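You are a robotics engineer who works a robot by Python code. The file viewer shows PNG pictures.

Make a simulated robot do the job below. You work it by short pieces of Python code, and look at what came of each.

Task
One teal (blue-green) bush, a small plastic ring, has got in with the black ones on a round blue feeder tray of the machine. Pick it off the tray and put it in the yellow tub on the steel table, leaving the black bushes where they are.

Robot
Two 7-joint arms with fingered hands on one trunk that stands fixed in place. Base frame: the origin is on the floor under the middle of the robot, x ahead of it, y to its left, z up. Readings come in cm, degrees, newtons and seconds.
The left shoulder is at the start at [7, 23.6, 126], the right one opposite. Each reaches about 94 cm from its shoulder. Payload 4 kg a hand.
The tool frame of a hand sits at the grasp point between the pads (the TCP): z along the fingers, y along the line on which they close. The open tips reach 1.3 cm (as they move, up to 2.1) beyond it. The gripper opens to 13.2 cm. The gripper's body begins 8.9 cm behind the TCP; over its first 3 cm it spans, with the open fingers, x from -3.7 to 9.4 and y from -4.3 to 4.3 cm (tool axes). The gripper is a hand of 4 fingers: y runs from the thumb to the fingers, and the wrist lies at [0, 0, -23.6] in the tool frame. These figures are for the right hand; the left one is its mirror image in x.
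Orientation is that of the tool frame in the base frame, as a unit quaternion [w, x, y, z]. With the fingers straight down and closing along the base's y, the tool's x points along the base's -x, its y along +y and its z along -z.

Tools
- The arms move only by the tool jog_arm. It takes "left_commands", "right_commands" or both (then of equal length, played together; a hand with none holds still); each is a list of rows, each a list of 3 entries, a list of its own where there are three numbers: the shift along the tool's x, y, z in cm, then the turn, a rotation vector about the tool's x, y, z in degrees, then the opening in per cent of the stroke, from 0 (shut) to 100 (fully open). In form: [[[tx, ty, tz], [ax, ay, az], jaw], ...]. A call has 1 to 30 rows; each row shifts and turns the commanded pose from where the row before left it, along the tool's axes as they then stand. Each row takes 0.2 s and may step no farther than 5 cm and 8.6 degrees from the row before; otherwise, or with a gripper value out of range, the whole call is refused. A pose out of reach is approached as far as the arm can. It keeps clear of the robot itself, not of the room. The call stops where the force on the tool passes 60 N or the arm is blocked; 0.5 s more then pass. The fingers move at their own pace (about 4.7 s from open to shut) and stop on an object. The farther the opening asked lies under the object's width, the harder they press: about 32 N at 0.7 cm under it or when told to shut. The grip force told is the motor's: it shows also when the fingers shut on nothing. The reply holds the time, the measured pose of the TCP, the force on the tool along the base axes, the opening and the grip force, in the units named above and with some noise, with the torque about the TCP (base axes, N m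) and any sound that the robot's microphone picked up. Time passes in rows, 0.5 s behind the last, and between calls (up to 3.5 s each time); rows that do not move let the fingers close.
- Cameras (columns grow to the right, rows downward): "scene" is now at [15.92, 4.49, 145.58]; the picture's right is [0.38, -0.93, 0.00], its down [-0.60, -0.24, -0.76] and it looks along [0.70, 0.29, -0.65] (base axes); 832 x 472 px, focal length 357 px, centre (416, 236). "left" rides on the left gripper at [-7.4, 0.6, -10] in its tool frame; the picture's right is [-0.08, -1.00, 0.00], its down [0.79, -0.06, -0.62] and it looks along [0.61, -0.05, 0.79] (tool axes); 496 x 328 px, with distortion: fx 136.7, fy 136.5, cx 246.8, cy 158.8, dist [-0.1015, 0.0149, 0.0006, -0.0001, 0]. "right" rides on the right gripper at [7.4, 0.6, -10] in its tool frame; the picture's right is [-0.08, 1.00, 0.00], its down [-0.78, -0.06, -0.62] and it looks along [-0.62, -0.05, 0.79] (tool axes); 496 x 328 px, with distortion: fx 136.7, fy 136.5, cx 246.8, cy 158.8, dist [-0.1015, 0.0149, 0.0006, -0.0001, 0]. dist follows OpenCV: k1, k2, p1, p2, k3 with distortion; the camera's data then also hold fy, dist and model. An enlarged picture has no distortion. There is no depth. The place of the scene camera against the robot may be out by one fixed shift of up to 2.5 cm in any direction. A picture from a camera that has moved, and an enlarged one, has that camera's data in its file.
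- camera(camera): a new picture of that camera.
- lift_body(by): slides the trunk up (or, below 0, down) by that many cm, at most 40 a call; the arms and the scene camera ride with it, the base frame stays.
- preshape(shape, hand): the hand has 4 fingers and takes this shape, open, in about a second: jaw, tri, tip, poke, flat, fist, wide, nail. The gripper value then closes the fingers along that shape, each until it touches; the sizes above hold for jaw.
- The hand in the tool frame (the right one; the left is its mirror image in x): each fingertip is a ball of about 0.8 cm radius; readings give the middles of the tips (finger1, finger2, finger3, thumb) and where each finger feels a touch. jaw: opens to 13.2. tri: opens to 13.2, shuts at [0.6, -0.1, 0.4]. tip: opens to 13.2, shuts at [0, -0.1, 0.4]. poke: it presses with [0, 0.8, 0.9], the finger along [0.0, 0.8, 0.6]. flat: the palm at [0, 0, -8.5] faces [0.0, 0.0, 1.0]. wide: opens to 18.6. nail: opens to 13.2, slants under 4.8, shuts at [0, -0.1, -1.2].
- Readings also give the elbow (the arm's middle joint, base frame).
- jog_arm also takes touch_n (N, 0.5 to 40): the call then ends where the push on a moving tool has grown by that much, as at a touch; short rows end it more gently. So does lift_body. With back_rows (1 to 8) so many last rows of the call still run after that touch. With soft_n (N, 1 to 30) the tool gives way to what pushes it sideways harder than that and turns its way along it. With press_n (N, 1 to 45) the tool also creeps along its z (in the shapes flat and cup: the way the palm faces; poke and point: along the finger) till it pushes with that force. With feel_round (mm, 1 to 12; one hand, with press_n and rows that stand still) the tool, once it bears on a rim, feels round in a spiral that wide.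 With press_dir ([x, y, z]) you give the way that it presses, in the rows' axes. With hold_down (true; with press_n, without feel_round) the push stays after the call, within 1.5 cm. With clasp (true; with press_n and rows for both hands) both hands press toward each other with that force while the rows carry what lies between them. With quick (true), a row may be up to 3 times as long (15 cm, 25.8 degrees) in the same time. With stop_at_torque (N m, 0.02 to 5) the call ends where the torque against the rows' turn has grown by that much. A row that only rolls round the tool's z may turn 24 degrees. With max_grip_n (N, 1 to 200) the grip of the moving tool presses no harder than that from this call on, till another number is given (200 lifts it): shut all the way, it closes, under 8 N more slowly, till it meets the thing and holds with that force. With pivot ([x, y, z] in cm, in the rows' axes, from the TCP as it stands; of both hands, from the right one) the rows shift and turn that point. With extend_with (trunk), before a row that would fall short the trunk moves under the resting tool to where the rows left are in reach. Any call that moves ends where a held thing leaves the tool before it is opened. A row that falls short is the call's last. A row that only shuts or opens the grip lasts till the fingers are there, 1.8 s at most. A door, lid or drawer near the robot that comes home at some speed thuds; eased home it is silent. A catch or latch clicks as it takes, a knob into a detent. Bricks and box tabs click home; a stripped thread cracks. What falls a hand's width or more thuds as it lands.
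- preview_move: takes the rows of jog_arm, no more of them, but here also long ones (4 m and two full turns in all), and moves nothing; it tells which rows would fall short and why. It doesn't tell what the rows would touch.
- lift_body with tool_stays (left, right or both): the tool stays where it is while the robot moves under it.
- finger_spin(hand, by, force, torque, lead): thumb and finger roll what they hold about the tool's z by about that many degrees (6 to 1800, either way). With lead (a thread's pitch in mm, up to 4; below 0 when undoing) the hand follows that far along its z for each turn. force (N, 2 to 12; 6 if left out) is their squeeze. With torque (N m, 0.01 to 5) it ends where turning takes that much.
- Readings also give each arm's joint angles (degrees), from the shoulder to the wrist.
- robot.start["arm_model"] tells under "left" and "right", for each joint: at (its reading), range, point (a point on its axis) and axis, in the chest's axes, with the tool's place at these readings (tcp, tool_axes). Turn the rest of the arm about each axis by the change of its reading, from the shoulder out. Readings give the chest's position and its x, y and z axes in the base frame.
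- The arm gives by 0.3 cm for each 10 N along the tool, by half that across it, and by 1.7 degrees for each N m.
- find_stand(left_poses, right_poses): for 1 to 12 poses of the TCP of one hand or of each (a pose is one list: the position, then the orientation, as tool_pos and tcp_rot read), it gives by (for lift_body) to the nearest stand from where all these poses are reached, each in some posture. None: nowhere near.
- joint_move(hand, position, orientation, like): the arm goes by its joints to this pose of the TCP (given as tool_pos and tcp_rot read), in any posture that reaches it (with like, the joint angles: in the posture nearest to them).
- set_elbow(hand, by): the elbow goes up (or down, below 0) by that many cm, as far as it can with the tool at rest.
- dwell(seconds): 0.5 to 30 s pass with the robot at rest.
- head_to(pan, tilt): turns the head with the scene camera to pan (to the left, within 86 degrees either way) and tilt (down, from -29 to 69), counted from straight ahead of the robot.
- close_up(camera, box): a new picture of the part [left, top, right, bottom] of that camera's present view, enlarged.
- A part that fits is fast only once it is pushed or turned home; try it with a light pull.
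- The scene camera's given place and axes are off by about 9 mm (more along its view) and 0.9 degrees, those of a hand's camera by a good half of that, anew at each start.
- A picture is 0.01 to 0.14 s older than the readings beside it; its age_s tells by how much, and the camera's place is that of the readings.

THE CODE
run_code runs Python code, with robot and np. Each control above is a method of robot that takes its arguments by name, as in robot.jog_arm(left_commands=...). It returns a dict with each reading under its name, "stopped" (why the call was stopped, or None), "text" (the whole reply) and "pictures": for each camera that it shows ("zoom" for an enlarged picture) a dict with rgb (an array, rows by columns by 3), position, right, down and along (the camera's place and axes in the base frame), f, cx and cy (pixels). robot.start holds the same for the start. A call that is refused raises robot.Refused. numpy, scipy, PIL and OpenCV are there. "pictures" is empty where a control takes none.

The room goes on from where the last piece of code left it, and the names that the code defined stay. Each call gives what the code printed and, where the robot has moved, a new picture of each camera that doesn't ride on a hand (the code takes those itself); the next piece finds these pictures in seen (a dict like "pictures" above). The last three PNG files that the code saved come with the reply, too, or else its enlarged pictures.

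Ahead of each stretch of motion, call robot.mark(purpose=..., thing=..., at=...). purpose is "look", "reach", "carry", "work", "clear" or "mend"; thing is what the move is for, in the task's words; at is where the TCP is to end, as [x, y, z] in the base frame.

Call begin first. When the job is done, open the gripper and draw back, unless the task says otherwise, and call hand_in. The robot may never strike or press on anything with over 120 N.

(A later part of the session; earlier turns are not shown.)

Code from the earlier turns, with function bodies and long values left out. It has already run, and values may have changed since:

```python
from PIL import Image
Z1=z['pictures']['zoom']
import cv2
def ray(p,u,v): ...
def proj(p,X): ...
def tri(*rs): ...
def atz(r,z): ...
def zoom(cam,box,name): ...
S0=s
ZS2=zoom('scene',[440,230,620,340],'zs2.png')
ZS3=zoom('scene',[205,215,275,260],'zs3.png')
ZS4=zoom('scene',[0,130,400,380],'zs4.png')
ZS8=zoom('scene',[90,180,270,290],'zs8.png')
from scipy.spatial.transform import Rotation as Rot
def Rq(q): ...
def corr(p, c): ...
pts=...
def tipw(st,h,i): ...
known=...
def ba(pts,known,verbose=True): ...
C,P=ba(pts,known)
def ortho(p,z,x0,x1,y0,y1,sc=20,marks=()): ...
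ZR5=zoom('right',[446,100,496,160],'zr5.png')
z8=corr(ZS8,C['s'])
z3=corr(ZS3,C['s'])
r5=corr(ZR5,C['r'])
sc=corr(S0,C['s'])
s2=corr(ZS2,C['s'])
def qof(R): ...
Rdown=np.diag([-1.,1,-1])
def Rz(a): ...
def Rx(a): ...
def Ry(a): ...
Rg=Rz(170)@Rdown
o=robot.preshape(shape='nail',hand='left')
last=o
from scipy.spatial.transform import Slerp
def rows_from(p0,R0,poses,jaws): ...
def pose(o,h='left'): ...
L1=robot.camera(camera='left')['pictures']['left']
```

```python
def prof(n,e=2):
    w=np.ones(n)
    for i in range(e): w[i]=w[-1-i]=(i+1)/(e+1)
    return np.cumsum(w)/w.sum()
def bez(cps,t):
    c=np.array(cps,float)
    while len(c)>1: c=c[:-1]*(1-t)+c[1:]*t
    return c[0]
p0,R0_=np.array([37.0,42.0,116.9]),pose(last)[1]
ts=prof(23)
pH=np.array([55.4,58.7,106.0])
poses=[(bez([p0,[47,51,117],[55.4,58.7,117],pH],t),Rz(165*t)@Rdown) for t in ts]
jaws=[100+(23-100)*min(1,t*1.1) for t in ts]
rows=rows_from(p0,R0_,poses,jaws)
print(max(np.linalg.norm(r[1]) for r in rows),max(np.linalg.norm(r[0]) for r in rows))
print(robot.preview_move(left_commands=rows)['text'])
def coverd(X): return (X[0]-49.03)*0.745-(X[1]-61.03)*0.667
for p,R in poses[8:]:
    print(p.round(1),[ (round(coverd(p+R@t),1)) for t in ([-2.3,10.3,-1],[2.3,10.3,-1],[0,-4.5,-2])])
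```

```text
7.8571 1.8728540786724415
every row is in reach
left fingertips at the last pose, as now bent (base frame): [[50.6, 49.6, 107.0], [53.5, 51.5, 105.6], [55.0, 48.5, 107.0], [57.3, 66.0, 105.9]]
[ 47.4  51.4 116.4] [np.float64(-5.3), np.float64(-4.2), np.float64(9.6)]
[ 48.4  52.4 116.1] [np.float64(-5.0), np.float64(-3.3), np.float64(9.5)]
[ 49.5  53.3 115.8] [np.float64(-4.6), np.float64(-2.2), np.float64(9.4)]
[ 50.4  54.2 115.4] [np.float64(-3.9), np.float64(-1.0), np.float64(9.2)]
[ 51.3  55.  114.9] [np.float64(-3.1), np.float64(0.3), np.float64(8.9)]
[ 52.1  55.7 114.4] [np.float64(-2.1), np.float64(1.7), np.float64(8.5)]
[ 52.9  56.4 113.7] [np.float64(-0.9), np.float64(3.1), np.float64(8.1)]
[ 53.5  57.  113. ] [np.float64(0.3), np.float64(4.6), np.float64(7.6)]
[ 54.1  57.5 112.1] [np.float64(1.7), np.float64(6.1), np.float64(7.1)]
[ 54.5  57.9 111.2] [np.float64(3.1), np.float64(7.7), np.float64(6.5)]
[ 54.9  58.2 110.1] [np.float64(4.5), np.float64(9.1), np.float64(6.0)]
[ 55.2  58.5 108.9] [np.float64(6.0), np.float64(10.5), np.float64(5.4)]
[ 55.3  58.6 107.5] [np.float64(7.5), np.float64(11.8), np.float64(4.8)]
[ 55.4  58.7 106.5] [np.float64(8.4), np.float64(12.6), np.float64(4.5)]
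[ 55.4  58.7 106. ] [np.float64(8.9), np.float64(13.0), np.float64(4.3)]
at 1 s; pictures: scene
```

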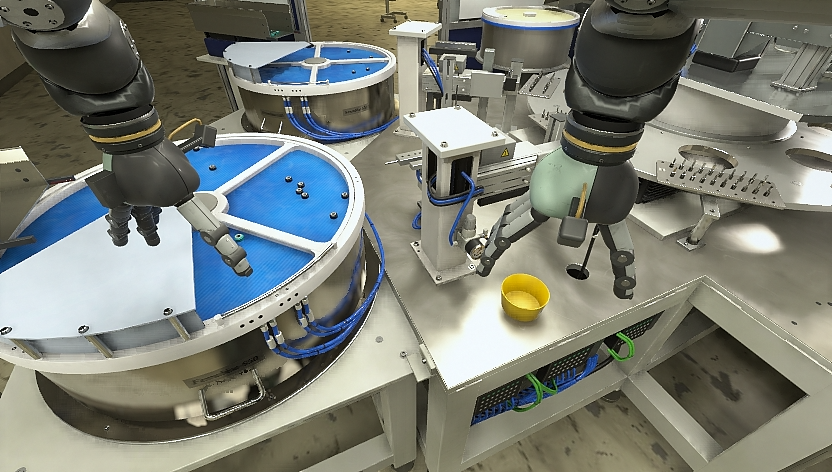

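```python
o=robot.jog_arm(left_commands=rows);print(o['text']);last=o;oH=o
cmd=poses[-1]
L2=robot.camera(camera='left')['pictures']['left'];Image.fromarray(L2['rgb']).resize((992,656)).save('l.png')
u,v=proj(L2,P['teal']);print(u,v)
ZL2=zoom('left',[int(u-60),int(v-25),int(u+60),int(v+85)],'zl2.png')
ZS10=zoom('scene',[170,150,330,260],'zs10.png')
```

```text
t: 6.1
left_tool_pos: [55.46, 58.61, 106.01]
left_tcp_rot: [-0.001, 0.992, -0.128, 0.002]
left_wrist_force: [-0.7, -0.4, -0.1]
left_wrist_torque: [-0.02, 0.01, 0.03]
left_width: 3.06
left_grip_force: 0.0
left_shape: nail
left_fingertips: [[-2.31, 10.08, -1.05], [0.03, 2.23, -1.1], [2.36, 10.09, -1.08], [-0.01, -2.51, -1.16]]
left_joint angles: [-46.6, 133.8, 19.9, 63.5, -70.4, 40.7, -8.1]
left_elbow: [27.22, 48.18, 140.77]
right_tool_pos: [48.51, -0.35, 118.27]
right_tcp_rot: [-0.001, 0.0, 1.0, -0.001]
right_wrist_force: [1.0, 1.0, -0.6]
right_wrist_torque: [-0.02, 0.0, 0.0]
right_width: 13.21
right_grip_force: 0.1
right_shape: jaw
right_fingertips: [[2.32, 7.38, 0.48], [0.05, 7.43, 0.59], [-2.3, 7.38, 0.57], [-0.01, -7.45, 0.36]]
right_joint angles: [131.3, 9.5, -103.3, 91.4, -83.8, 40.4, 79.3]
right_elbow: [33.8, -26.24, 148.52]
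left joints allow a turn about the tool's z of: [190.0, -190.0]
trunk travel left (down, up): [-74.0, 20.0]
chest position: [0.42, 0.16, 125.98]
chest axes: [[1.0, 0.0, -0.0034], [0.0, 1.0, -0.0018], [0.0034, 0.0018, 1.0]]
head pan, tilt: [22.1, 40.3]
247.25846460249952 125.44001453605468
zl2.png (324, 496, 3) 387.5 247.3 173.7
zs10.png (472, 832, 3) 1533.6 1128.3 369.0
at 6 s; pictures: scene, l.png, zl2.png, zs10.png
```

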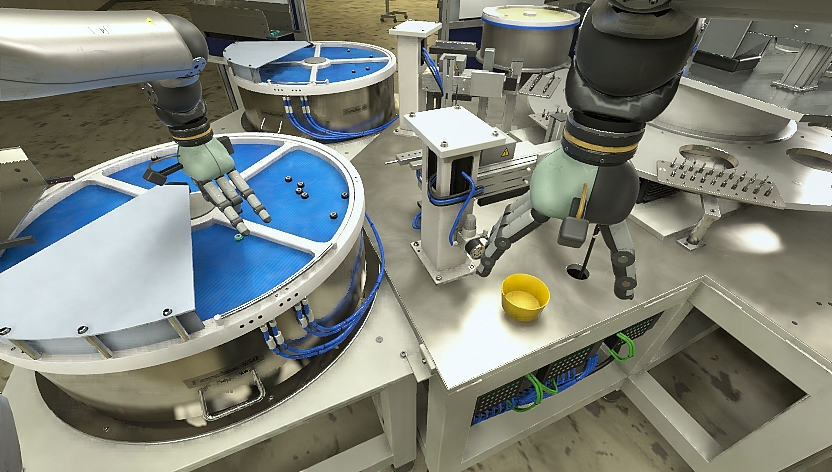

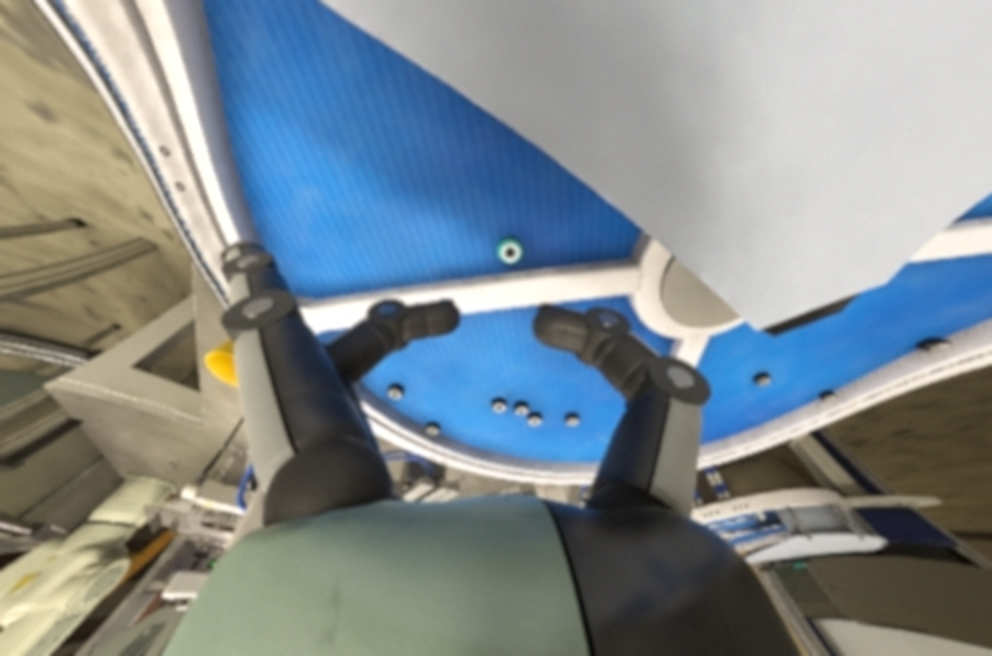

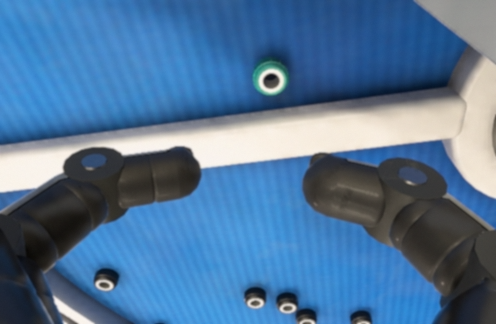

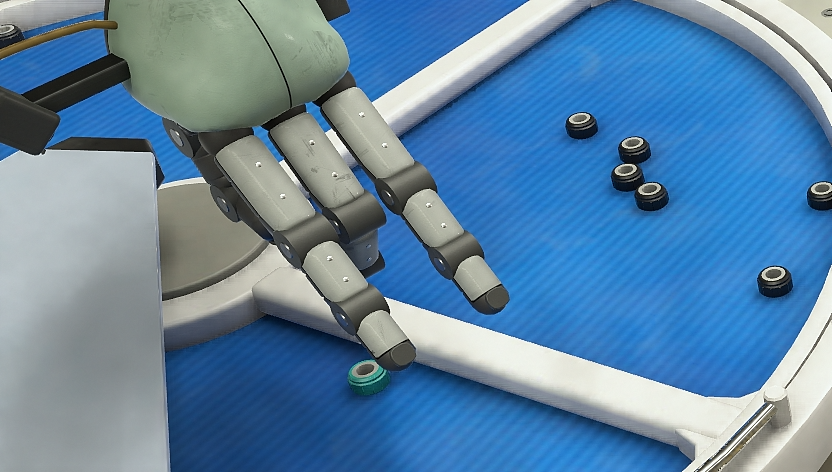

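```python
ZL3=zoom('left',[212,112,298,178],'zl3.png')
ZL4=zoom('left',[185,170,305,235],'zl4.png')
ZL5=zoom('left',[50,50,140,120],'zl5.png')
for n in ['zl3','zl4','zl5']:
    Image.open(n+'.png').resize((992,648),Image.BICUBIC).save(n+'.png')
```

```text
zl3.png (324, 496, 3) 654.2 207.0 230.6
zl4.png (324, 496, 3) 536.1 255.4 -17.7
zl5.png (324, 496, 3) 494.6 886.5 476.0
at 6 s; pictures: zl3.png, zl4.png, zl5.png
```

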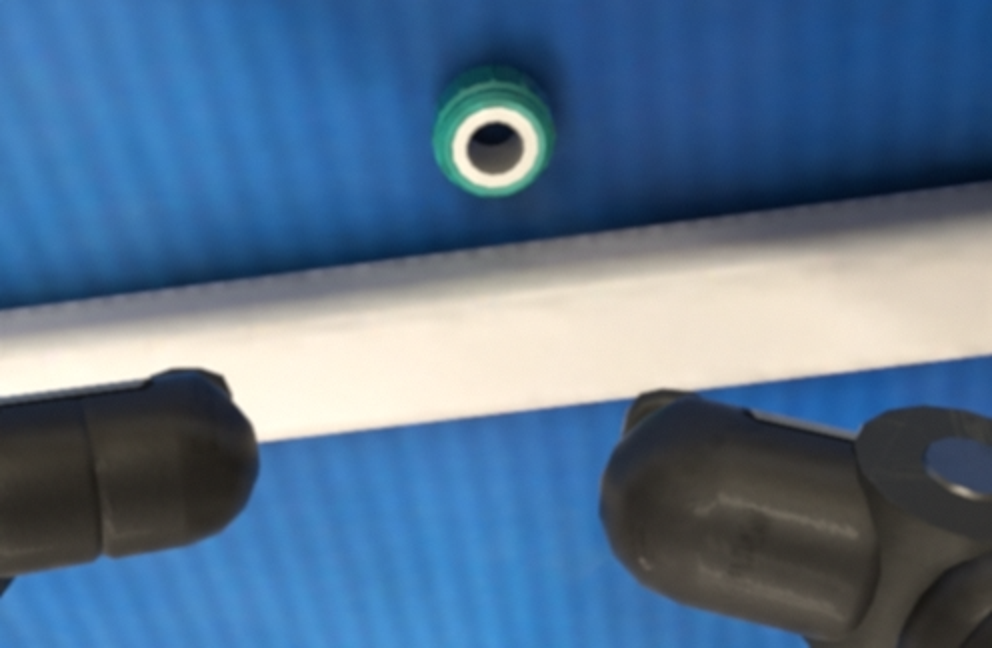

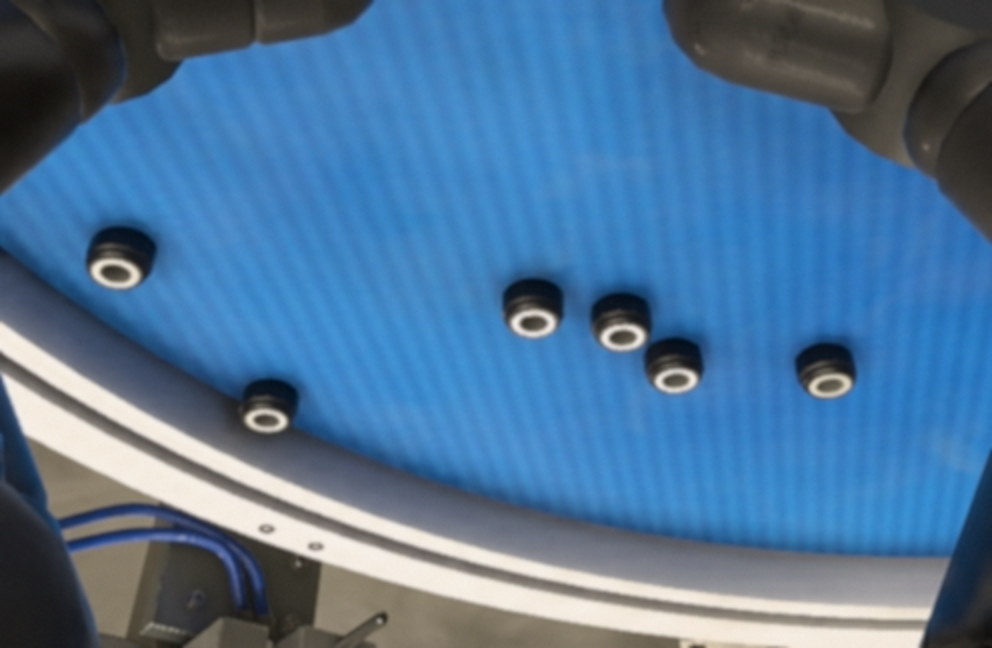

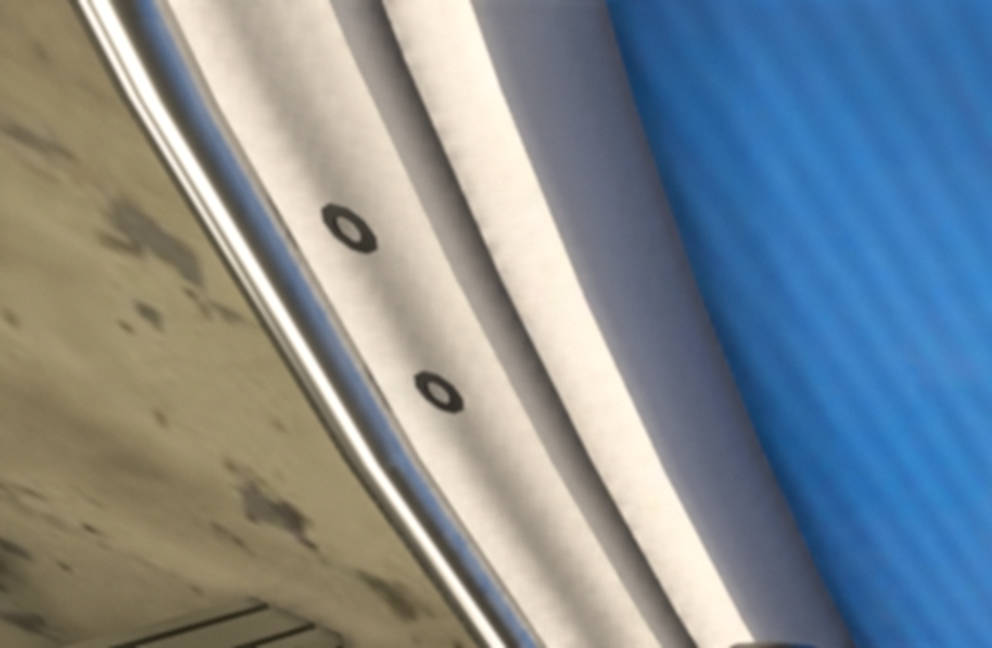

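```python
R2=robot.camera(camera='right')['pictures']['right'];Image.fromarray(R2['rgb']).resize((992,656)).save('r.png')
ZS11=zoom('scene',[130,135,260,225],'zs11.png')
ZL6=zoom('left',[300,90,480,215],'zl6.png');Image.open('zl6.png').resize((992,648),Image.BICUBIC).save('zl6.png')
```

```text
zs11.png (472, 832, 3) 1874.4 1575.0 529.7
zl6.png (324, 496, 3) 298.0 -115.4 179.2
at 6 s; pictures: r.png, zs11.png, zl6.png
```

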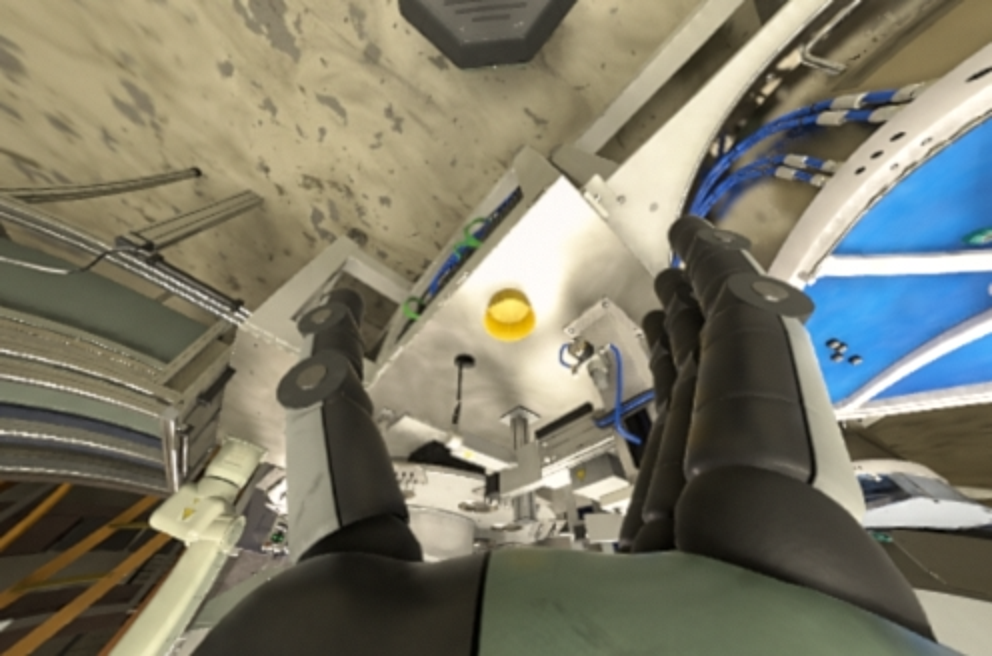

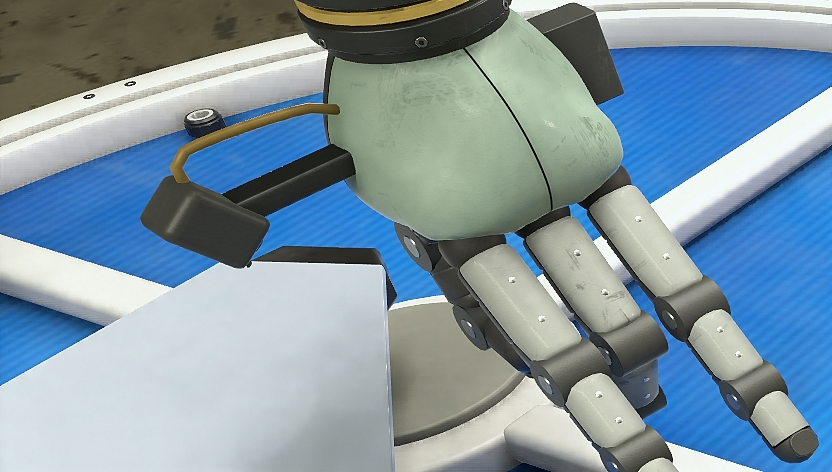

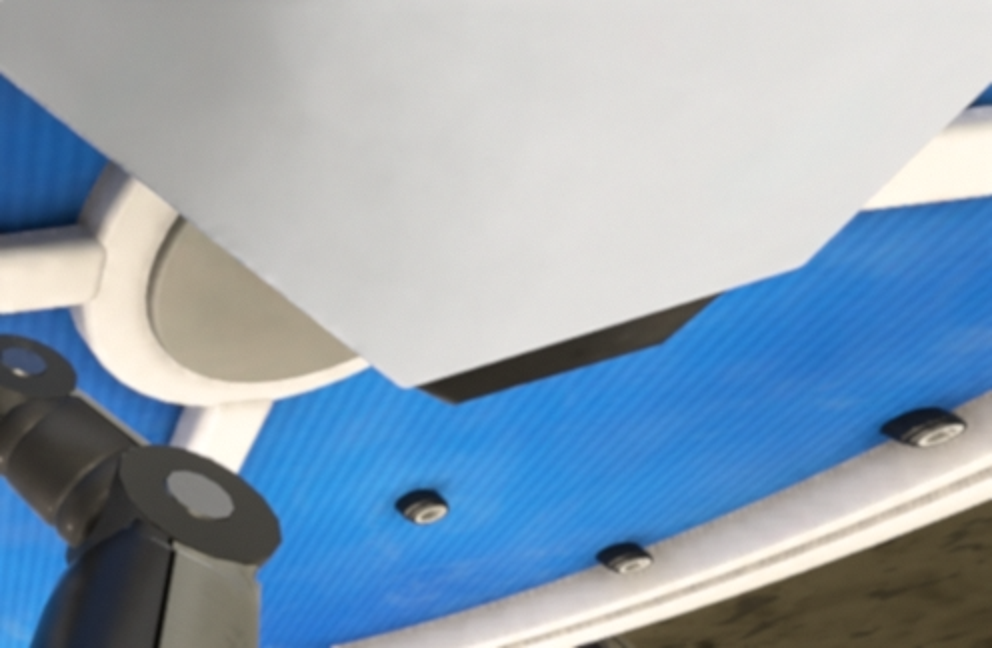

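```python
pts['teal']+=[('l',ZL3,495.5/2,147.5/2),('r',ZR5,365,101)]
pts['b1']+=[('l',ZL4,830/2,384/2)]
pts['b2']+=[('l',ZL4,676/2,380/2)]
pts['b3']+=[('l',ZL4,623/2,336/2)]
pts['b4']+=[('l',ZL4,533/2,323/2)]
pts['b5']+=[('l',ZL6,429/2,514/2)]
pts['b6']=[('s',Z1,647,196),('l',ZL4,115/2,273/2)]
pts['b7']=[('s',Z1,689,124),('l',ZL4,265/2,420/2)]
pts['b8']=[('s',ZS11,201,115),('l',ZL6,941/2,434/2)]
pts['o1']+=[('l',ZL5,349/2,229/2)]
pts['o2']+=[('l',ZL5,439/2,392/2)]
pts['o3']=[('s',Z1,734,78),('l',ZL4,266/2,528/2)]
pts['o4']=[('s',Z1,729,64),('l',ZL4,315/2,546/2)]
pts['cc2']=[('s',ZS11,385,266),('l',ZL6,403/2,388/2)]
pts['cc3']=[('s',ZS11,219,262),('l',ZL6,803/2,265/2)]
known2=known+[(tipw(oH,'left',1),'l',ZL3,176/2,461/2),(tipw(oH,'left',3),'l',ZL3,702/2,500/2),(tipw(oH,'left',0),'s',ZS10,393,350),(tipw(oH,'left',2),'s',ZS10,487,294)]
for X,c,p,u,v in known2[-4:]: print(proj(p,X),proj(corr(p,C[c]),X),u,v)
C,P=ba(pts,known2)
C_,P_=ba(pts,known,False);print(C_,P_['teal'])
```

```text
[ 73.62628379 243.94541106] [ 82.73695611 209.92029994] 88.0 230.5
[338.66583073 259.73780473] [332.96713038 225.19228899] 351.0 250.0
[424.21599976 305.52478922] [402.6680391  355.31129196] 393 350
[520.70141553 250.24528872] [497.61834544 298.08159868] 487 294
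{'s': array([ 0.63, -1.93, -1.35, -0.17,  0.76,  0.49]), 'l': array([-0.43,  0.27, -0.29,  0.41,  0.42, -0.06]), 'r': array([-0.56,  0.02,  0.81, -0.13, -0.42,  0.25])} rms 0.5601412317615244
teal [56.24 59.53 98.69] [0.12 0.1  0.19] [[-1.1, -1.5], [1.7, -0.7], [-0.0, 0.8], [-1.9, -1.0]]
b1 [79.54 64.08 98.56] [0.22 0.17 0.25] [[-0.8, -0.2], [-0.4, 0.4], [-0.3, -0.1]]
b2 [78.37 59.46 98.61] [0.21 0.15 0.24] [[-1.3, 0.1], [-0.7, 0.8], [-0.3, 0.1]]
b3 [75.87 58.14 98.54] [0.19 0.14 0.23] [[-0.4, 0.0], [-0.3, 0.2], [-0.1, 0.1]]
b4 [74.68 55.69 98.53] [0.18 0.13 0.22] [[-0.1, -0.4], [-0.0, 0.8], [-0.2, -0.8]]
b5 [76.92 87.1  98.54] [0.33 0.37 0.32] [[0.5, 0.1], [0.2, 0.4], [0.2, -0.5]]
post [ 59.42  37.84 101.43] [0.16 0.16 0.22] [[-0.0, 0.1], [0.0, 0.1]]
tub [77.44 -0.19 83.1 ] [1.32 0.22 1.45] [[-0.1, -0.2], [-0.4, -0.2]]
bolt1 [86.17 14.53 77.94] [1.09 0.27 1.12] [[0.1, 0.3], [0.3, 0.6]]
bolt2 [78.97 21.66 77.91] [0.64 0.27 0.76] [[0.1, 0.3], [0.3, 0.5]]
hole [ 96.76 -13.14  75.99] [7.54 1.67 6.81] [[0.6, -0.1], [1.9, -0.6]]
gauge [80.65 12.67 88.47] [0.82 0.22 0.79] [[-0.0, -0.2], [-0.1, -0.3]]
washer [58.28 29.39 74.14] [0.15 0.12 0.35] [[0.0, -0.3], [-0.1, -1.0], [-0.0, -0.4]]
bolt3 [56.59 22.42 74.89] [0.16 0.12 0.37] [[-0.1, 1.2], [0.6, 1.1], [0.4, -0.1]]
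tcorner [51.37 10.36 77.06] [0.17 0.13 0.37] [[-0.8, 1.0], [0.1, 1.0], [1.2, -0.0]]
brk [51.68 17.02 74.53] [0.16 0.12 0.39] [[0.2, -1.4], [-0.8, -0.6], [-1.0, 0.5]]
post2 [ 37.18  45.39 101.55] [0.06 0.13 0.17] [[0.2, -0.0], [-0.3, 0.3]]
cscrew [ 33.18  48.33 106.61] [0.07 0.16 0.17] [[0.4, 0.1], [-0.8, 0.8]]
ccorner [ 35.07  45.45 106.05] [0.06 0.13 0.15] [[-0.1, -0.0], [0.2, -0.2]]
o1 [45.2  40.79 99.8 ] [0.08 0.08 0.14] [[0.7, -0.1], [0.2, -0.0], [0.1, -0.2]]
o2 [47.04 40.07 99.8 ] [0.08 0.07 0.15] [[0.2, -0.3], [-0.0, -0.4], [0.0, -0.0]]
h1 [47.46 38.78 98.37] [0.09 0.12 0.18] [[-0.0, -0.2], [-0.1, -0.2]]
h3 [44.67 39.9  98.34] [0.09 0.12 0.17] [[-0.0, -0.1], [-0.1, -0.1]]
h4 [41.24 41.6  98.3 ] [0.08 0.12 0.17] [[0.1, 0.3], [0.1, 0.2]]
h5 [39.95 42.35 98.31] [0.08 0.12 0.16] [[0.0, 0.2], [0.1, 0.1]]
b6 [70.27 44.93 98.58] [0.15 0.1  0.2 ] [[0.0, -0.1], [-0.0, -0.1]]
b7 [78.32 46.53 98.56] [0.19 0.13 0.22] [[0.0, -0.1], [-0.0, -0.1]]
b8 [ 75.1  106.56  98.45] [0.99 1.72 0.77] [[0.5, -0.2], [0.1, -0.3]]
o3 [82.77 45.35 99.82] [0.21 0.14 0.23] [[0.0, 0.4], [0.1, 0.4]]
o4 [84.3  46.58 99.81] [0.21 0.15 0.24] [[0.0, 0.1], [0.0, 0.1]]
cc2 [ 59.37  72.45 106.21] [0.33 0.4  0.32] [[0.0, -0.1], [-0.0, -0.1]]
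cc3 [ 59.57  83.48 103.69] [0.87 1.69 0.94] [[0.0, 0.2], [0.0, 0.1]]
[-1.9 -1.5]
[-4.3 -1.4]
[-7.   1.5]
[-2.6 -3.1]
[ 7.2 -3.4]
[-0.4  0.2]
[7.4 2.8]
[ 2.7 -0.8]
[6.  4.9]
[7.1 3.6]
{'s': array([ 0.6483601 , -1.84854411, -1.37769593, -0.01045115,  0.6784438 ,
        0.45671293]), 'l': array([-0.57177418,  0.265774  , -0.50702271,  0.23580322,  0.57359286,
       -0.04722996]), 'r': array([-0.56245575,  0.02524129,  0.73515207, -0.24468515, -0.26085315,
        0.23157413])} [56.10618414 59.4536863  98.96658081]
at 6 s; pictures: none, as the robot has not moved
```

```python
l3=corr(ZL3,C['l']);z3=corr(ZS3,C['s']);r5=corr(ZR5,C['r']);l2=corr(ZL2,C['l'])
def plane(p,a,b):
    o,d1=ray(p,*a);_,d2=ray(p,*b);n=np.cross(d1,d2);n/=np.linalg.norm(n);return n,n@o
def line_at_y(pls,y):
    A=np.array([[n[0],n[2]] for n,d in pls]);b=np.array([d-n[1]*y for n,d in pls])
    x,*_=np.linalg.lstsq(A,b,rcond=None);return x.round(2),(A@x-b).round(2)
near=[plane(z3,(300,130),(830,300)),plane(r5,(2,151),(470,131)),plane(l3,(1,309/2),(495,181/2))]
far=[plane(z3,(312,0),(830,164)),plane(r5,(2,204),(385,191)),plane(l3,(130,442/2),(495,355/2))]
for y in (49,56,59.5,63): print(y,'near',line_at_y(near,y),'far',line_at_y(far,y))
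# bush size
for z in (98.2,):
    a,b=atz(ray(l3,433/2,133/2),z),atz(ray(l3,555/2,133/2),z);print('dia',np.linalg.norm(a-b),(a+b)/2)
for z in (97.3,97.5,97.7,97.9):
    a=atz(ray(l3,493/2,65/2),z);b=atz(ray(z3,418,282),z)
    print(z,np.linalg.norm(a[:2]-P['teal'][:2]).round(2),np.linalg.norm(b[:2]-P['teal'][:2]).round(2))
pT,RT=pose(oH)
def intool(p,u,v,x):
    o,d=ray(p,u,v);o=RT.T@(o-pT);d=RT.T@d;return (o+d*(x-o[0])/d[0]).round(2)
for x in (-1.0,-1.2,-1.4): print(x,'thumb knuckle',intool(l2,412,177,x),'finger knuckle',intool(l2,94,161,x))
print('nails',intool(l3,212/2,374/2,-.3),intool(l3,232/2,400/2,0),intool(l3,645/2,393/2,-.3),intool(l3,625/2,425/2,0))
s11=corr(ZS11,C['s'])
X,e=tri(ray(s11,467,325),ray(corr(L2,C['l']),681/2,376/2));print('thumb mid knuckle',RT.T@(X-pT),e)
X,e=tri(ray(s11,543,384),ray(corr(L2,C['l']),256/2,308/2));print('f1 mid knuckle',RT.T@(X-pT),e)
print('cam corner',[intool(s11,247,267,x) for x in (-7,-7.5,-8,-8.5)])
z8=corr(ZS8,C['s'])
print('cover edge',atz(ray(z8,477,470),106.1),atz(ray(z8,466,196),106.1),atz(ray(l2,415,0),106.1),atz(ray(l2,495,66),106.1))
```

```text
49 near (array([58.12, 97.66]), array([ 0.02, -0.08,  0.09])) far (array([60.88, 98.4 ]), array([ 0.02, -0.02,  0.04]))
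56 near (array([58.46, 97.47]), array([ 0.02, -0.07,  0.09])) far (array([61.26, 98.23]), array([ 0.03, -0.03,  0.06]))
59.5 near (array([58.63, 97.37]), array([ 0.02, -0.07,  0.09])) far (array([61.46, 98.14]), array([ 0.04, -0.03,  0.07]))
63 near (array([58.8 , 97.28]), array([ 0.02, -0.07,  0.09])) far (array([61.65, 98.05]), array([ 0.04, -0.04,  0.08]))
dia 1.808535318980529 [56.22 59.54 98.2 ]
97.3 0.72 0.39
97.5 0.8 0.64
97.7 0.87 0.9
97.9 0.95 1.16
-1.0 thumb knuckle [-1.   -4.41 -1.84] finger knuckle [-1.    4.42 -2.01]
-1.2 thumb knuckle [-1.2  -4.24 -2.11] finger knuckle [-1.2   4.31 -2.27]
-1.4 thumb knuckle [-1.4  -4.08 -2.38] finger knuckle [-1.4   4.2  -2.53]
nails [-0.3   2.15 -0.08] [ 0.    1.97 -0.06] [-0.3  -2.05  0.08] [-0.   -1.89 -0.06]
thumb mid knuckle [ 0.02199993 -7.12203444 -2.15217134] [1.48, 1.48]
f1 mid knuckle [-3.41111668  6.29402674 -5.44841357] [0.01, 0.01]
cam corner [array([-7.  , -3.3 , -8.16]), array([-7.5 , -1.33, -9.18]), array([ -8.  ,   0.64, -10.2 ]), array([ -8.5 ,   2.61, -11.21])]
cover edge [ 37.76  48.5  106.1 ] [ 49.36  61.3  106.1 ] [ 51.3   63.44 106.1 ] [ 53.48  65.8  106.1 ]
at 6 s; pictures: none, as the robot has not moved
```

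```python
Rg=Rz(167.7)@Rdown
Rg=Rot.from_rotvec(np.radians(-3)*Rg[:,1]).as_matrix()@Rg@Rx(-1)
print(Rg.round(3))
bush=np.array([56.2,59.53,98.3])
pg=bush-Rg@np.array([0,-0.09,-0.6]);pg[2]=97.7;print(pg)
for n,t in [('cam',[-7.4,.6,-8.9]),('f3',[2.35,10.1,-1.07]),('f1',[-2.35,10.1,-1.07]),('tk',[1.15,-5.2,-1.5])]:
    X=pg+Rg@t;print(n,X.round(2),'spoke gap',round(58.45+0.049*(X[1]-59.5)-X[0],2))
def seg(cmd,cps,R1,n,e=2):
    p0,R0=cmd;sl=Slerp([0,1],Rot.from_matrix([R0,R1]))
    return [(bez([p0]+list(cps),t),sl(min(t,1)).as_matrix()) for t in prof(n,e)]
p1=pg+[0,0,2.1]
poses=seg(cmd,[p1+[0,0,2.5],p1],Rg,7)
assert (pg+Rg@[-7.4,.6,-8.9])[2]>106.9
robot.mark(purpose='reach',thing='teal bush',at=pg.round(2).tolist())
o=robot.jog_arm(left_commands=rows_from(*cmd,poses,[23]*7));print(o['text']);last=o;cmd=poses[-1];oJ=o
L3=robot.camera(camera='left')['pictures']['left'];Image.fromarray(L3['rgb']).resize((992,656)).save('l.png')
ZL7=zoom('left',[180,105,320,195],'zl7.png');Image.open('zl7.png').resize((992,648),Image.BICUBIC).save('zl7.png')
ZS12=zoom('scene',[160,175,310,275],'zs12.png')
```

```text
[[ 0.976 -0.212 -0.055]
 [-0.213 -0.977 -0.006]
 [-0.052  0.017 -0.998]]
[56.14800367 59.43851917 97.7       ]
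cam [ 49.29  60.48 106.98] spoke gap 9.21
f3 [56.36 49.08 98.82] spoke gap 1.58
f1 [51.77 50.08 99.07] spoke gap 6.22
tk [58.46 64.28 99.05] spoke gap 0.23
t: 8.7
left_tool_pos: [56.16, 59.36, 99.9]
left_tcp_rot: [0.003, 0.994, -0.108, -0.025]
left_wrist_force: [0.3, -0.2, -0.1]
left_wrist_torque: [-0.03, -0.02, -0.01]
left_width: 3.09
left_grip_force: 0.1
left_shape: nail
left_fingertips: [[-2.31, 10.08, -1.05], [0.03, 2.23, -1.1], [2.36, 10.09, -1.08], [-0.01, -2.51, -1.16]]
left_joint angles: [-57.6, 135.7, 20.6, 57.3, -65.4, 43.1, -4.9]
left_elbow: [30.09, 46.79, 137.25]
right_tool_pos: [48.52, -0.35, 118.26]
right_tcp_rot: [-0.001, 0.0, 1.0, -0.001]
right_wrist_force: [-0.2, -0.4, 0.1]
right_wrist_torque: [-0.01, 0.0, 0.02]
right_width: 13.21
right_grip_force: 0.0
right_shape: jaw
right_fingertips: [[2.32, 7.38, 0.48], [0.05, 7.43, 0.59], [-2.3, 7.38, 0.57], [-0.01, -7.45, 0.36]]
right_joint angles: [131.3, 9.4, -103.3, 91.4, -83.8, 40.4, 79.3]
right_elbow: [33.8, -26.24, 148.52]
left joints allow a turn about the tool's z of: [200.0, -190.0]
trunk travel left (down, up): [-74.0, 20.0]
chest position: [0.45, 0.16, 125.98]
chest axes: [[1.0, 0.0, -0.0036], [0.0, 1.0, -0.0018], [0.0036, 0.0018, 1.0]]
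head pan, tilt: [22.1, 40.3]
zl7.png (324, 496, 3) 463.3 235.9 194.2
zs12.png (472, 832, 3) 1686.9 1270.3 287.9
at 9 s; pictures: scene, l.png, zl7.png, zs12.png
```

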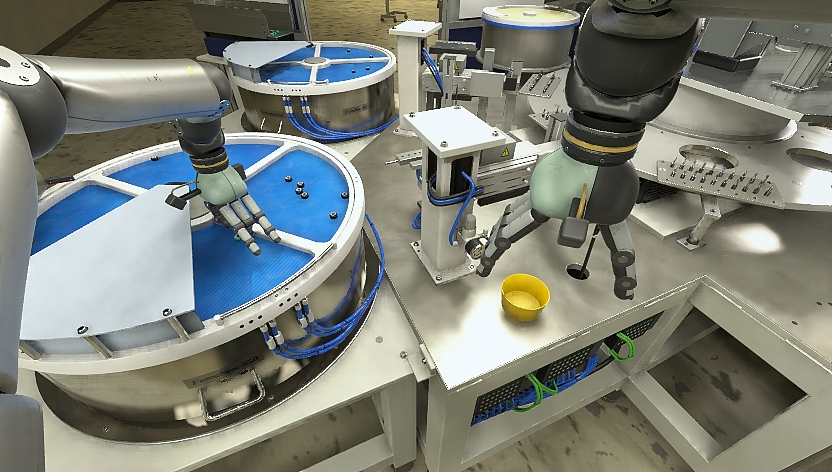

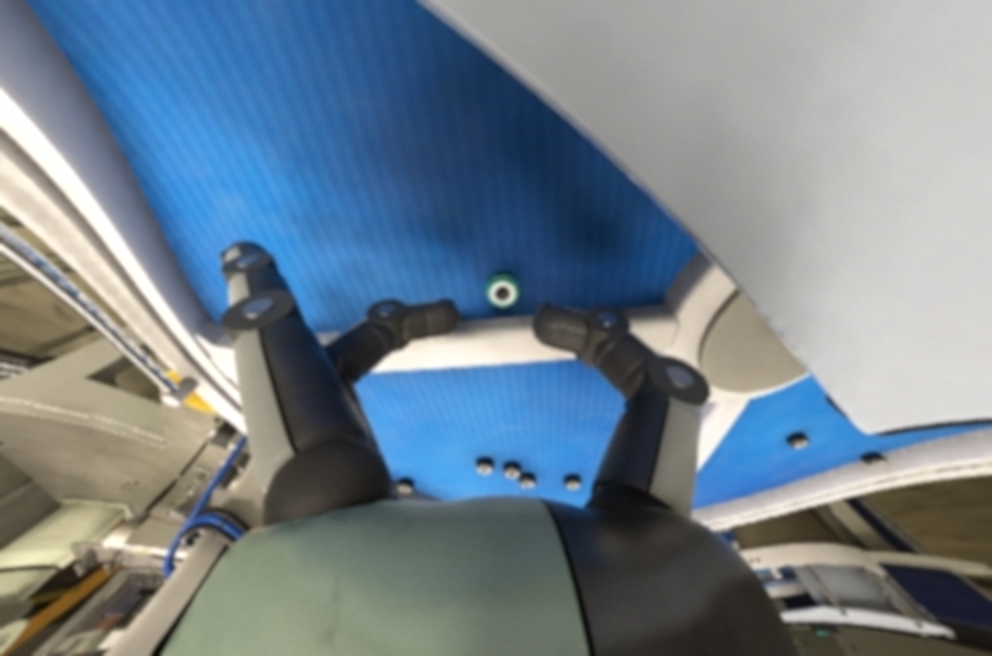

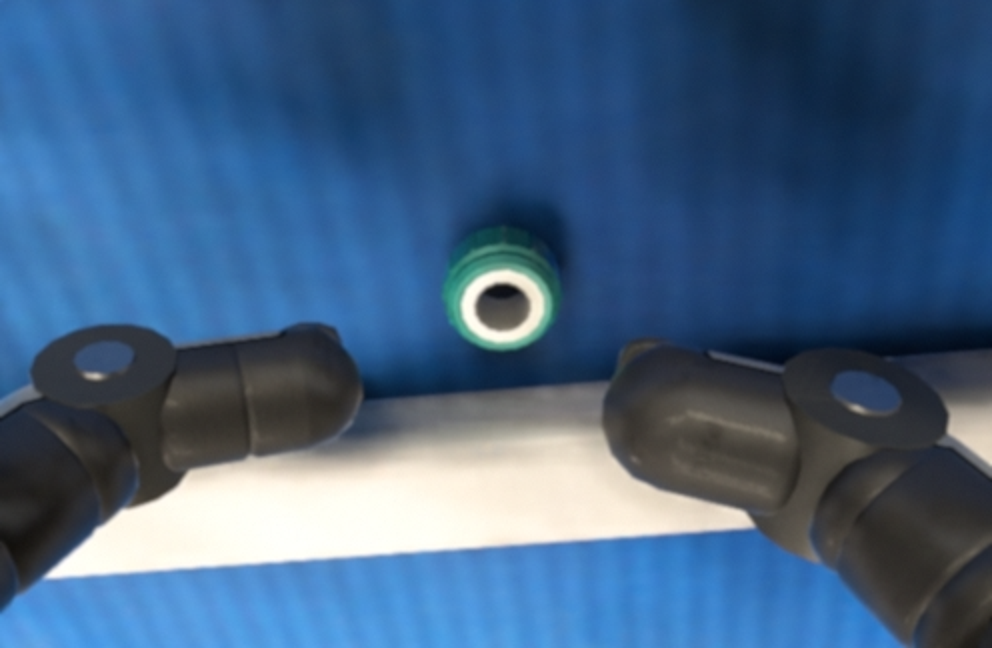

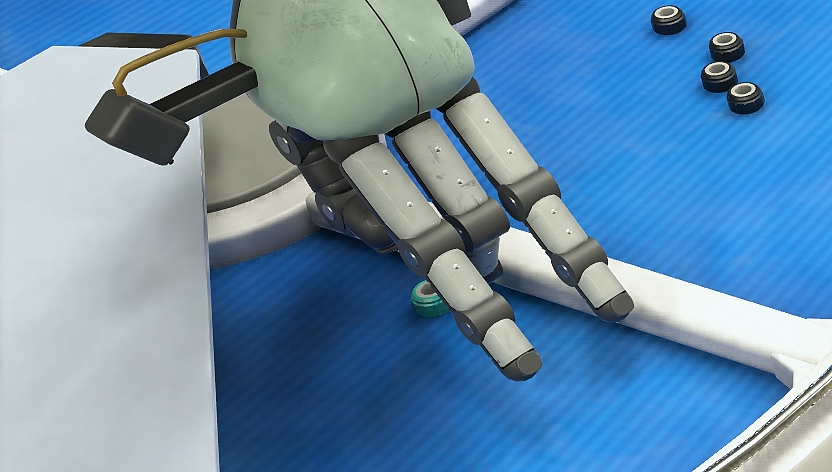

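```python
l7=corr(ZL7,C['l'])
print(atz(ray(l7,503/2,307/2),98.65),tri(ray(l7,503/2,307/2),ray(l3,495.5/2,147.5/2)))
a,b=atz(ray(l7,443/2,290/2),98.2),atz(ray(l7,561/2,290/2),98.2);print(np.linalg.norm(a-b))
near2=near+[plane(l7,(365/2,399/2),(985/2,350/2))];far2=far+[plane(l7,(50/2,579/2),(750/2,529/2))]
for y in (49,59.5,64): print(line_at_y(near2,y),line_at_y(far2,y))
cov=[plane(corr(L3,C['l']),(419/2,1/2),(775/2,338/2)),plane(l2,(415,0),(495,66)),plane(z8,(477,470),(466,196))]
print('cover',line_at_y(cov,61))
print(proj(l7,tipw(oJ,'left',1))*2,proj(l7,tipw(oJ,'left',3))*2)
```

```text
[56.22 59.4  98.65] (array([56.12, 59.47, 98.86]), [0.06, 0.06])
1.8047160441465564
(array([58.17, 97.53]), array([ 0.06, -0.08,  0.08,  0.06])) (array([60.64, 98.76]), array([-0.03, -0.05,  0.06, -0.05]))
(array([58.66, 97.31]), array([ 0.04, -0.08,  0.08,  0.03])) (array([61.21, 98.51]), array([-0.02, -0.06,  0.09, -0.05]))
(array([58.87, 97.22]), array([ 0.03, -0.07,  0.08,  0.02])) (array([61.46, 98.41]), array([-0.01, -0.06,  0.1 , -0.05]))
cover (array([ 49.13, 106.  ]), array([-0.12,  0.06,  0.06]))
[329.47786887 389.2727124 ] [697.51803882 412.75161366]
at 9 s; pictures: none, as the robot has not moved
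```

```python
p2=np.array([56.13,59.42,98.15])
poses=seg(cmd,[p2],Rg,4,1)
o=robot.jog_arm(left_commands=rows_from(*cmd,poses,[23]*4),touch_n=3);cmd=poses[-1]
def brief(o):
    print('\n'.join(l for l in o['text'].split('\n') if not l.startswith(('right_','chest','head','trunk','left_elbow','left joints'))));print()
brief(o);last=o
if o['stopped'] is None:
    o=robot.jog_arm(left_commands=[[[0,0,0],[0,0,0],23]]*4,press_n=3);brief(o);last=o
    if 97.2<o['left_tool_pos'][2]<98.05 and o['left_wrist_force'][2]>1.5:
        o=robot.jog_arm(left_commands=[[[0,0,0],[0,0,0],0]]*3,press_n=3,max_grip_n=5);brief(o);last=o
ZL8=zoom('left',[180,105,320,195],'zl8.png');Image.open('zl8.png').resize((992,648),Image.BICUBIC).save('zl8.png')
ZS13=zoom('scene',[160,175,310,275],'zs13.png')
```

```text
t: 9.9
left_tool_pos: [56.07, 59.45, 98.36]
left_tcp_rot: [0.004, 0.994, -0.107, -0.025]
left_wrist_force: [0.0, 0.4, -0.3]
left_wrist_torque: [0.0, 0.03, -0.03]
left_width: 3.09
left_grip_force: 0.0
left_shape: nail
left_fingertips: [[-2.31, 10.08, -1.05], [0.03, 2.23, -1.1], [2.36, 10.09, -1.08], [-0.01, -2.51, -1.16]]
left_joint angles: [-59.1, 135.0, 21.4, 57.9, -63.8, 41.9, -3.8]

t: 11.0
left_tool_pos: [56.07, 59.4, 97.8]
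left_tcp_rot: [0.004, 0.994, -0.106, -0.025]
left_wrist_force: [0.7, -0.1, 0.5]
left_mean force: [0.02, 0.16, 0.11]
left_wrist_torque: [0.01, -0.03, 0.03]
left_width: 3.09
left_grip_force: 0.1
left_shape: nail
left_fingertips: [[-2.31, 10.08, -1.05], [0.03, 2.23, -1.1], [2.36, 10.09, -1.08], [-0.01, -2.51, -1.16]]
left_joint angles: [-59.6, 134.8, 21.7, 58.1, -63.3, 41.5, -3.4]

zl8.png (324, 496, 3) 463.3 235.9 194.2
zs13.png (472, 832, 3) 1686.9 1270.3 287.9
at 11 s; pictures: scene, zl8.png, zs13.png
```

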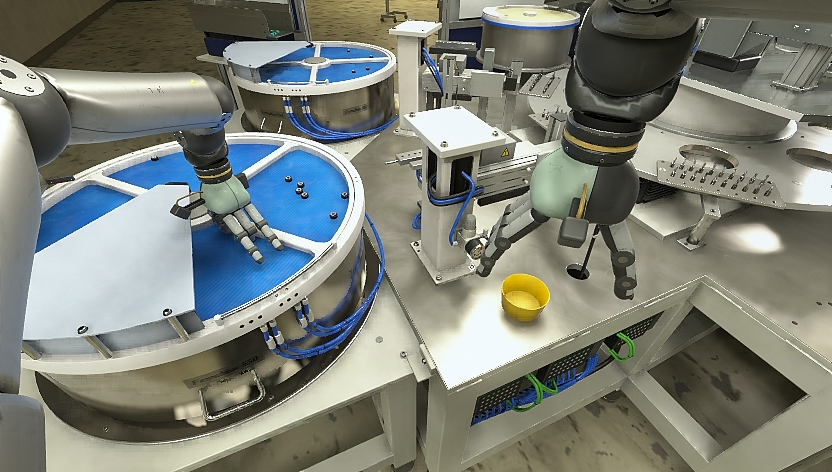

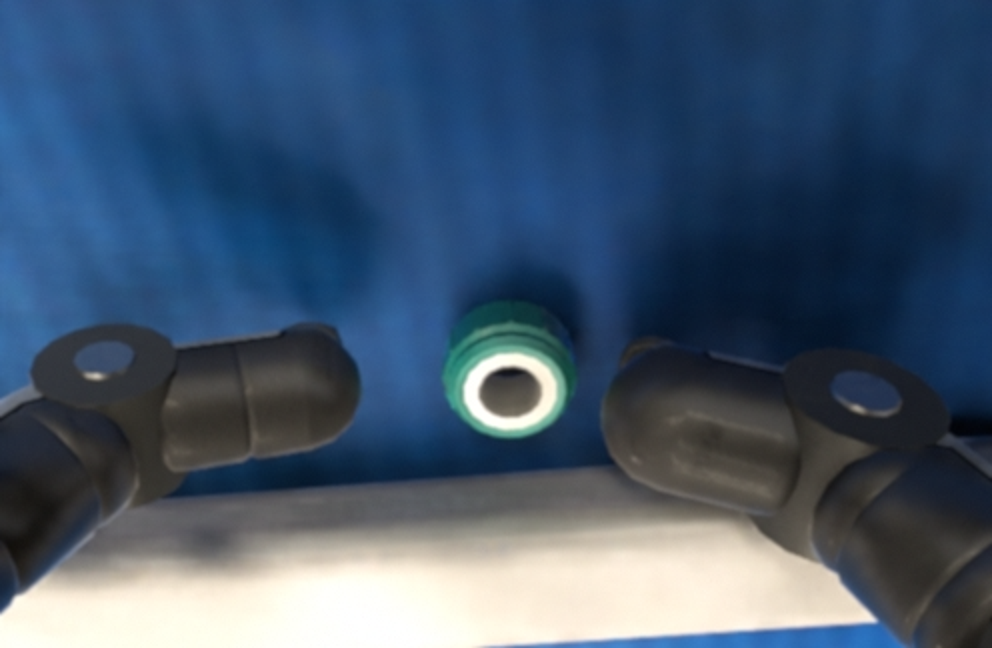

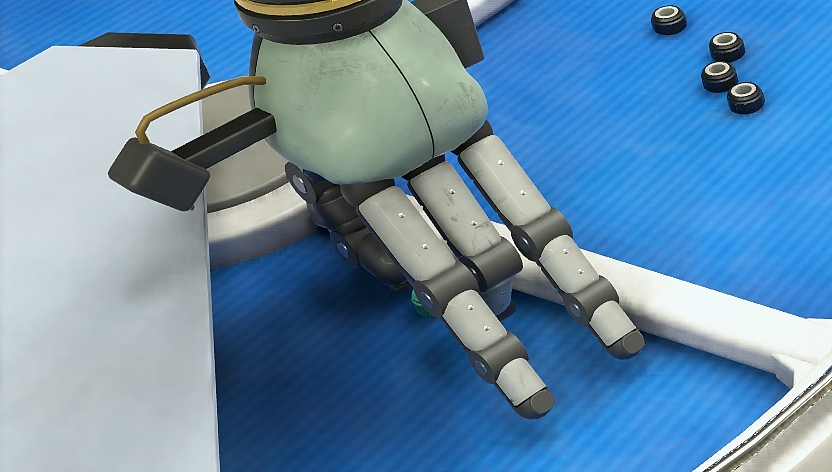

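```python
o=robot.jog_arm(left_commands=[[[0,-0.1,0],[0,0,0],23]]*2+[[[0,0,0],[0,0,0],23]]*3,press_n=3);brief(o);last=o
if 97.0<o['left_tool_pos'][2]<98.05 and max(o['left_wrist_force'][2],o.get('left_mean force',[0,0,0])[2])>1.5:
    o=robot.jog_arm(left_commands=[[[0,0,0],[0,0,0],0]]*3,press_n=3,max_grip_n=5);brief(o);last=o
ZL8=zoom('left',[180,105,320,195],'zl8.png');Image.open('zl8.png').resize((992,648),Image.BICUBIC).save('zl8.png')
ZS13=zoom('scene',[160,175,310,275],'zs13.png')
```

```text
t: 12.3
left_tool_pos: [55.95, 59.53, 97.15]
left_tcp_rot: [0.004, 0.994, -0.107, -0.025]
left_wrist_force: [-0.3, 0.2, -0.3]
left_mean force: [0.0, -0.04, 0.26]
left_wrist_torque: [0.03, 0.0, -0.04]
left_width: 3.1
left_grip_force: 0.1
left_shape: nail
left_fingertips: [[-2.31, 10.08, -1.05], [0.03, 2.23, -1.1], [2.36, 10.09, -1.08], [-0.01, -2.51, -1.16]]
left_touch: [-, -, -, [0.15, -2.28, -0.25]]
left_joint angles: [-60.4, 134.6, 21.8, 57.9, -62.6, 41.4, -3.2]

zl8.png (324, 496, 3) 463.3 235.9 194.2
zs13.png (472, 832, 3) 1686.9 1270.3 287.9
at 12 s; pictures: scene, zl8.png, zs13.png
```

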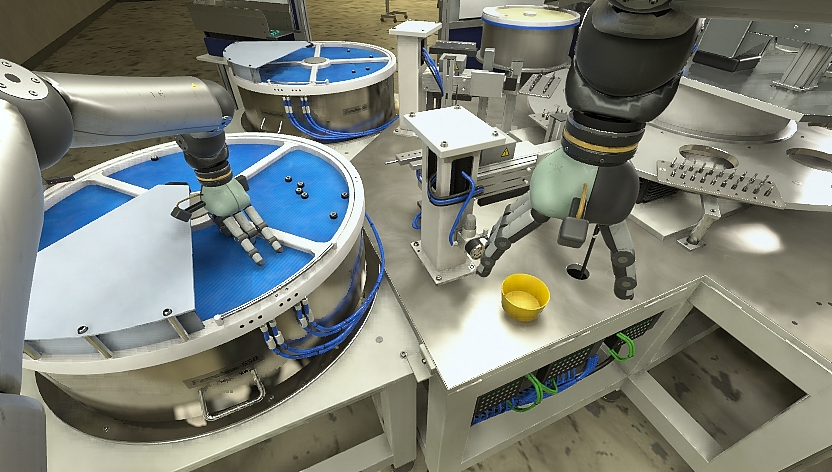

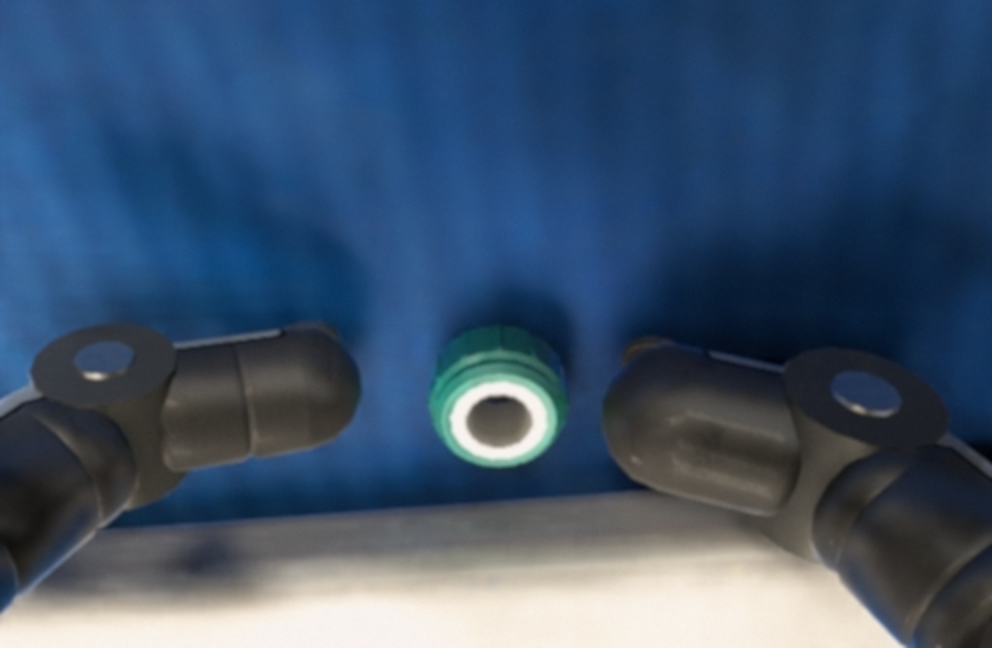

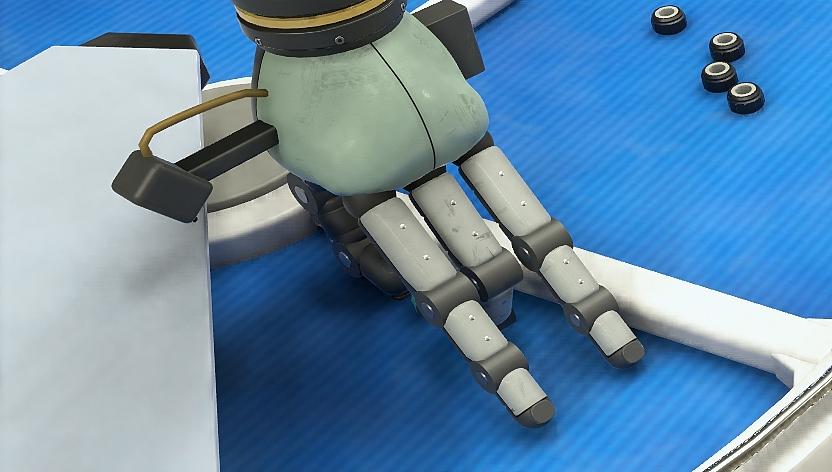

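```python
l8=corr(ZL8,C['l']);pT,RT=pose(last)
def intoolz(p,u,v,z):
    o,d=ray(p,u,v);o=RT.T@(o-pT);d=RT.T@d;return (o+d*(z-o[2])/d[2]).round(2)
for z in (-1.1,-1.25,-1.4): print(intoolz(l8,499/2,421/2,z))
print('bottom near',intoolz(l8,499/2,326/2,-.22))
print('tips',intoolz(l8,303/2,389/2,-1.1),intoolz(l8,675/2,417/2,-1.16))
print(tri(ray(l8,499/2,421/2),ray(l7,503/2,307/2),ray(l3,495.5/2,147.5/2)))
```

```text
[ 0.61 -0.04 -1.1 ]
[ 0.49 -0.02 -1.25]
[ 0.36 -0.01 -1.4 ]
bottom near [-0.31  0.03 -0.22]
tips [ 0.28  2.53 -1.1 ] [ 0.31 -2.33 -1.16]
(array([56.11, 59.48, 98.89]), [0.01, 0.07, 0.06])
at 12 s; pictures: none, as the robot has not moved
```

```python
o=robot.jog_arm(left_commands=[[[0.18,-0.1,0],[0,0,0],23]]+[[[0,0,0],[0,0,0],0]]*3,press_n=3,max_grip_n=5);brief(o);last=o
ZL8=zoom('left',[180,105,320,195],'zl8.png');Image.open('zl8.png').resize((992,648),Image.BICUBIC).save('zl8.png')
ZS13=zoom('scene',[160,175,310,275],'zs13.png')
```

```text
t: 14.4
left_tool_pos: [56.29, 59.32, 97.3]
left_tcp_rot: [0.012, 0.994, -0.108, -0.025]
left_wrist_force: [-0.9, -4.4, 6.4]
left_mean force: [-0.38, -1.94, 4.39]
left_wrist_torque: [-0.51, 0.15, -0.05]
left_width: 1.28
left_grip_force: 5.4
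left_shape: nail
left_fingertips: [[-2.39, 9.3, -0.34], [0.02, 1.28, -1.12], [2.41, 9.55, -0.58], [-0.01, -1.82, -1.31]]
left_touch: [[-2.29, 9.35, 0.14], [0.13, 0.65, -1.12], [2.36, 9.59, 0.05], [-0.14, -1.05, -1.02]]
left_joint angles: [-61.4, 135.2, 21.5, 56.1, -62.3, 43.5, -3.9]

zl8.png (324, 496, 3) 463.3 235.9 194.2
zs13.png (472, 832, 3) 1686.9 1270.3 287.9
at 14 s; pictures: scene, zl8.png, zs13.png
```

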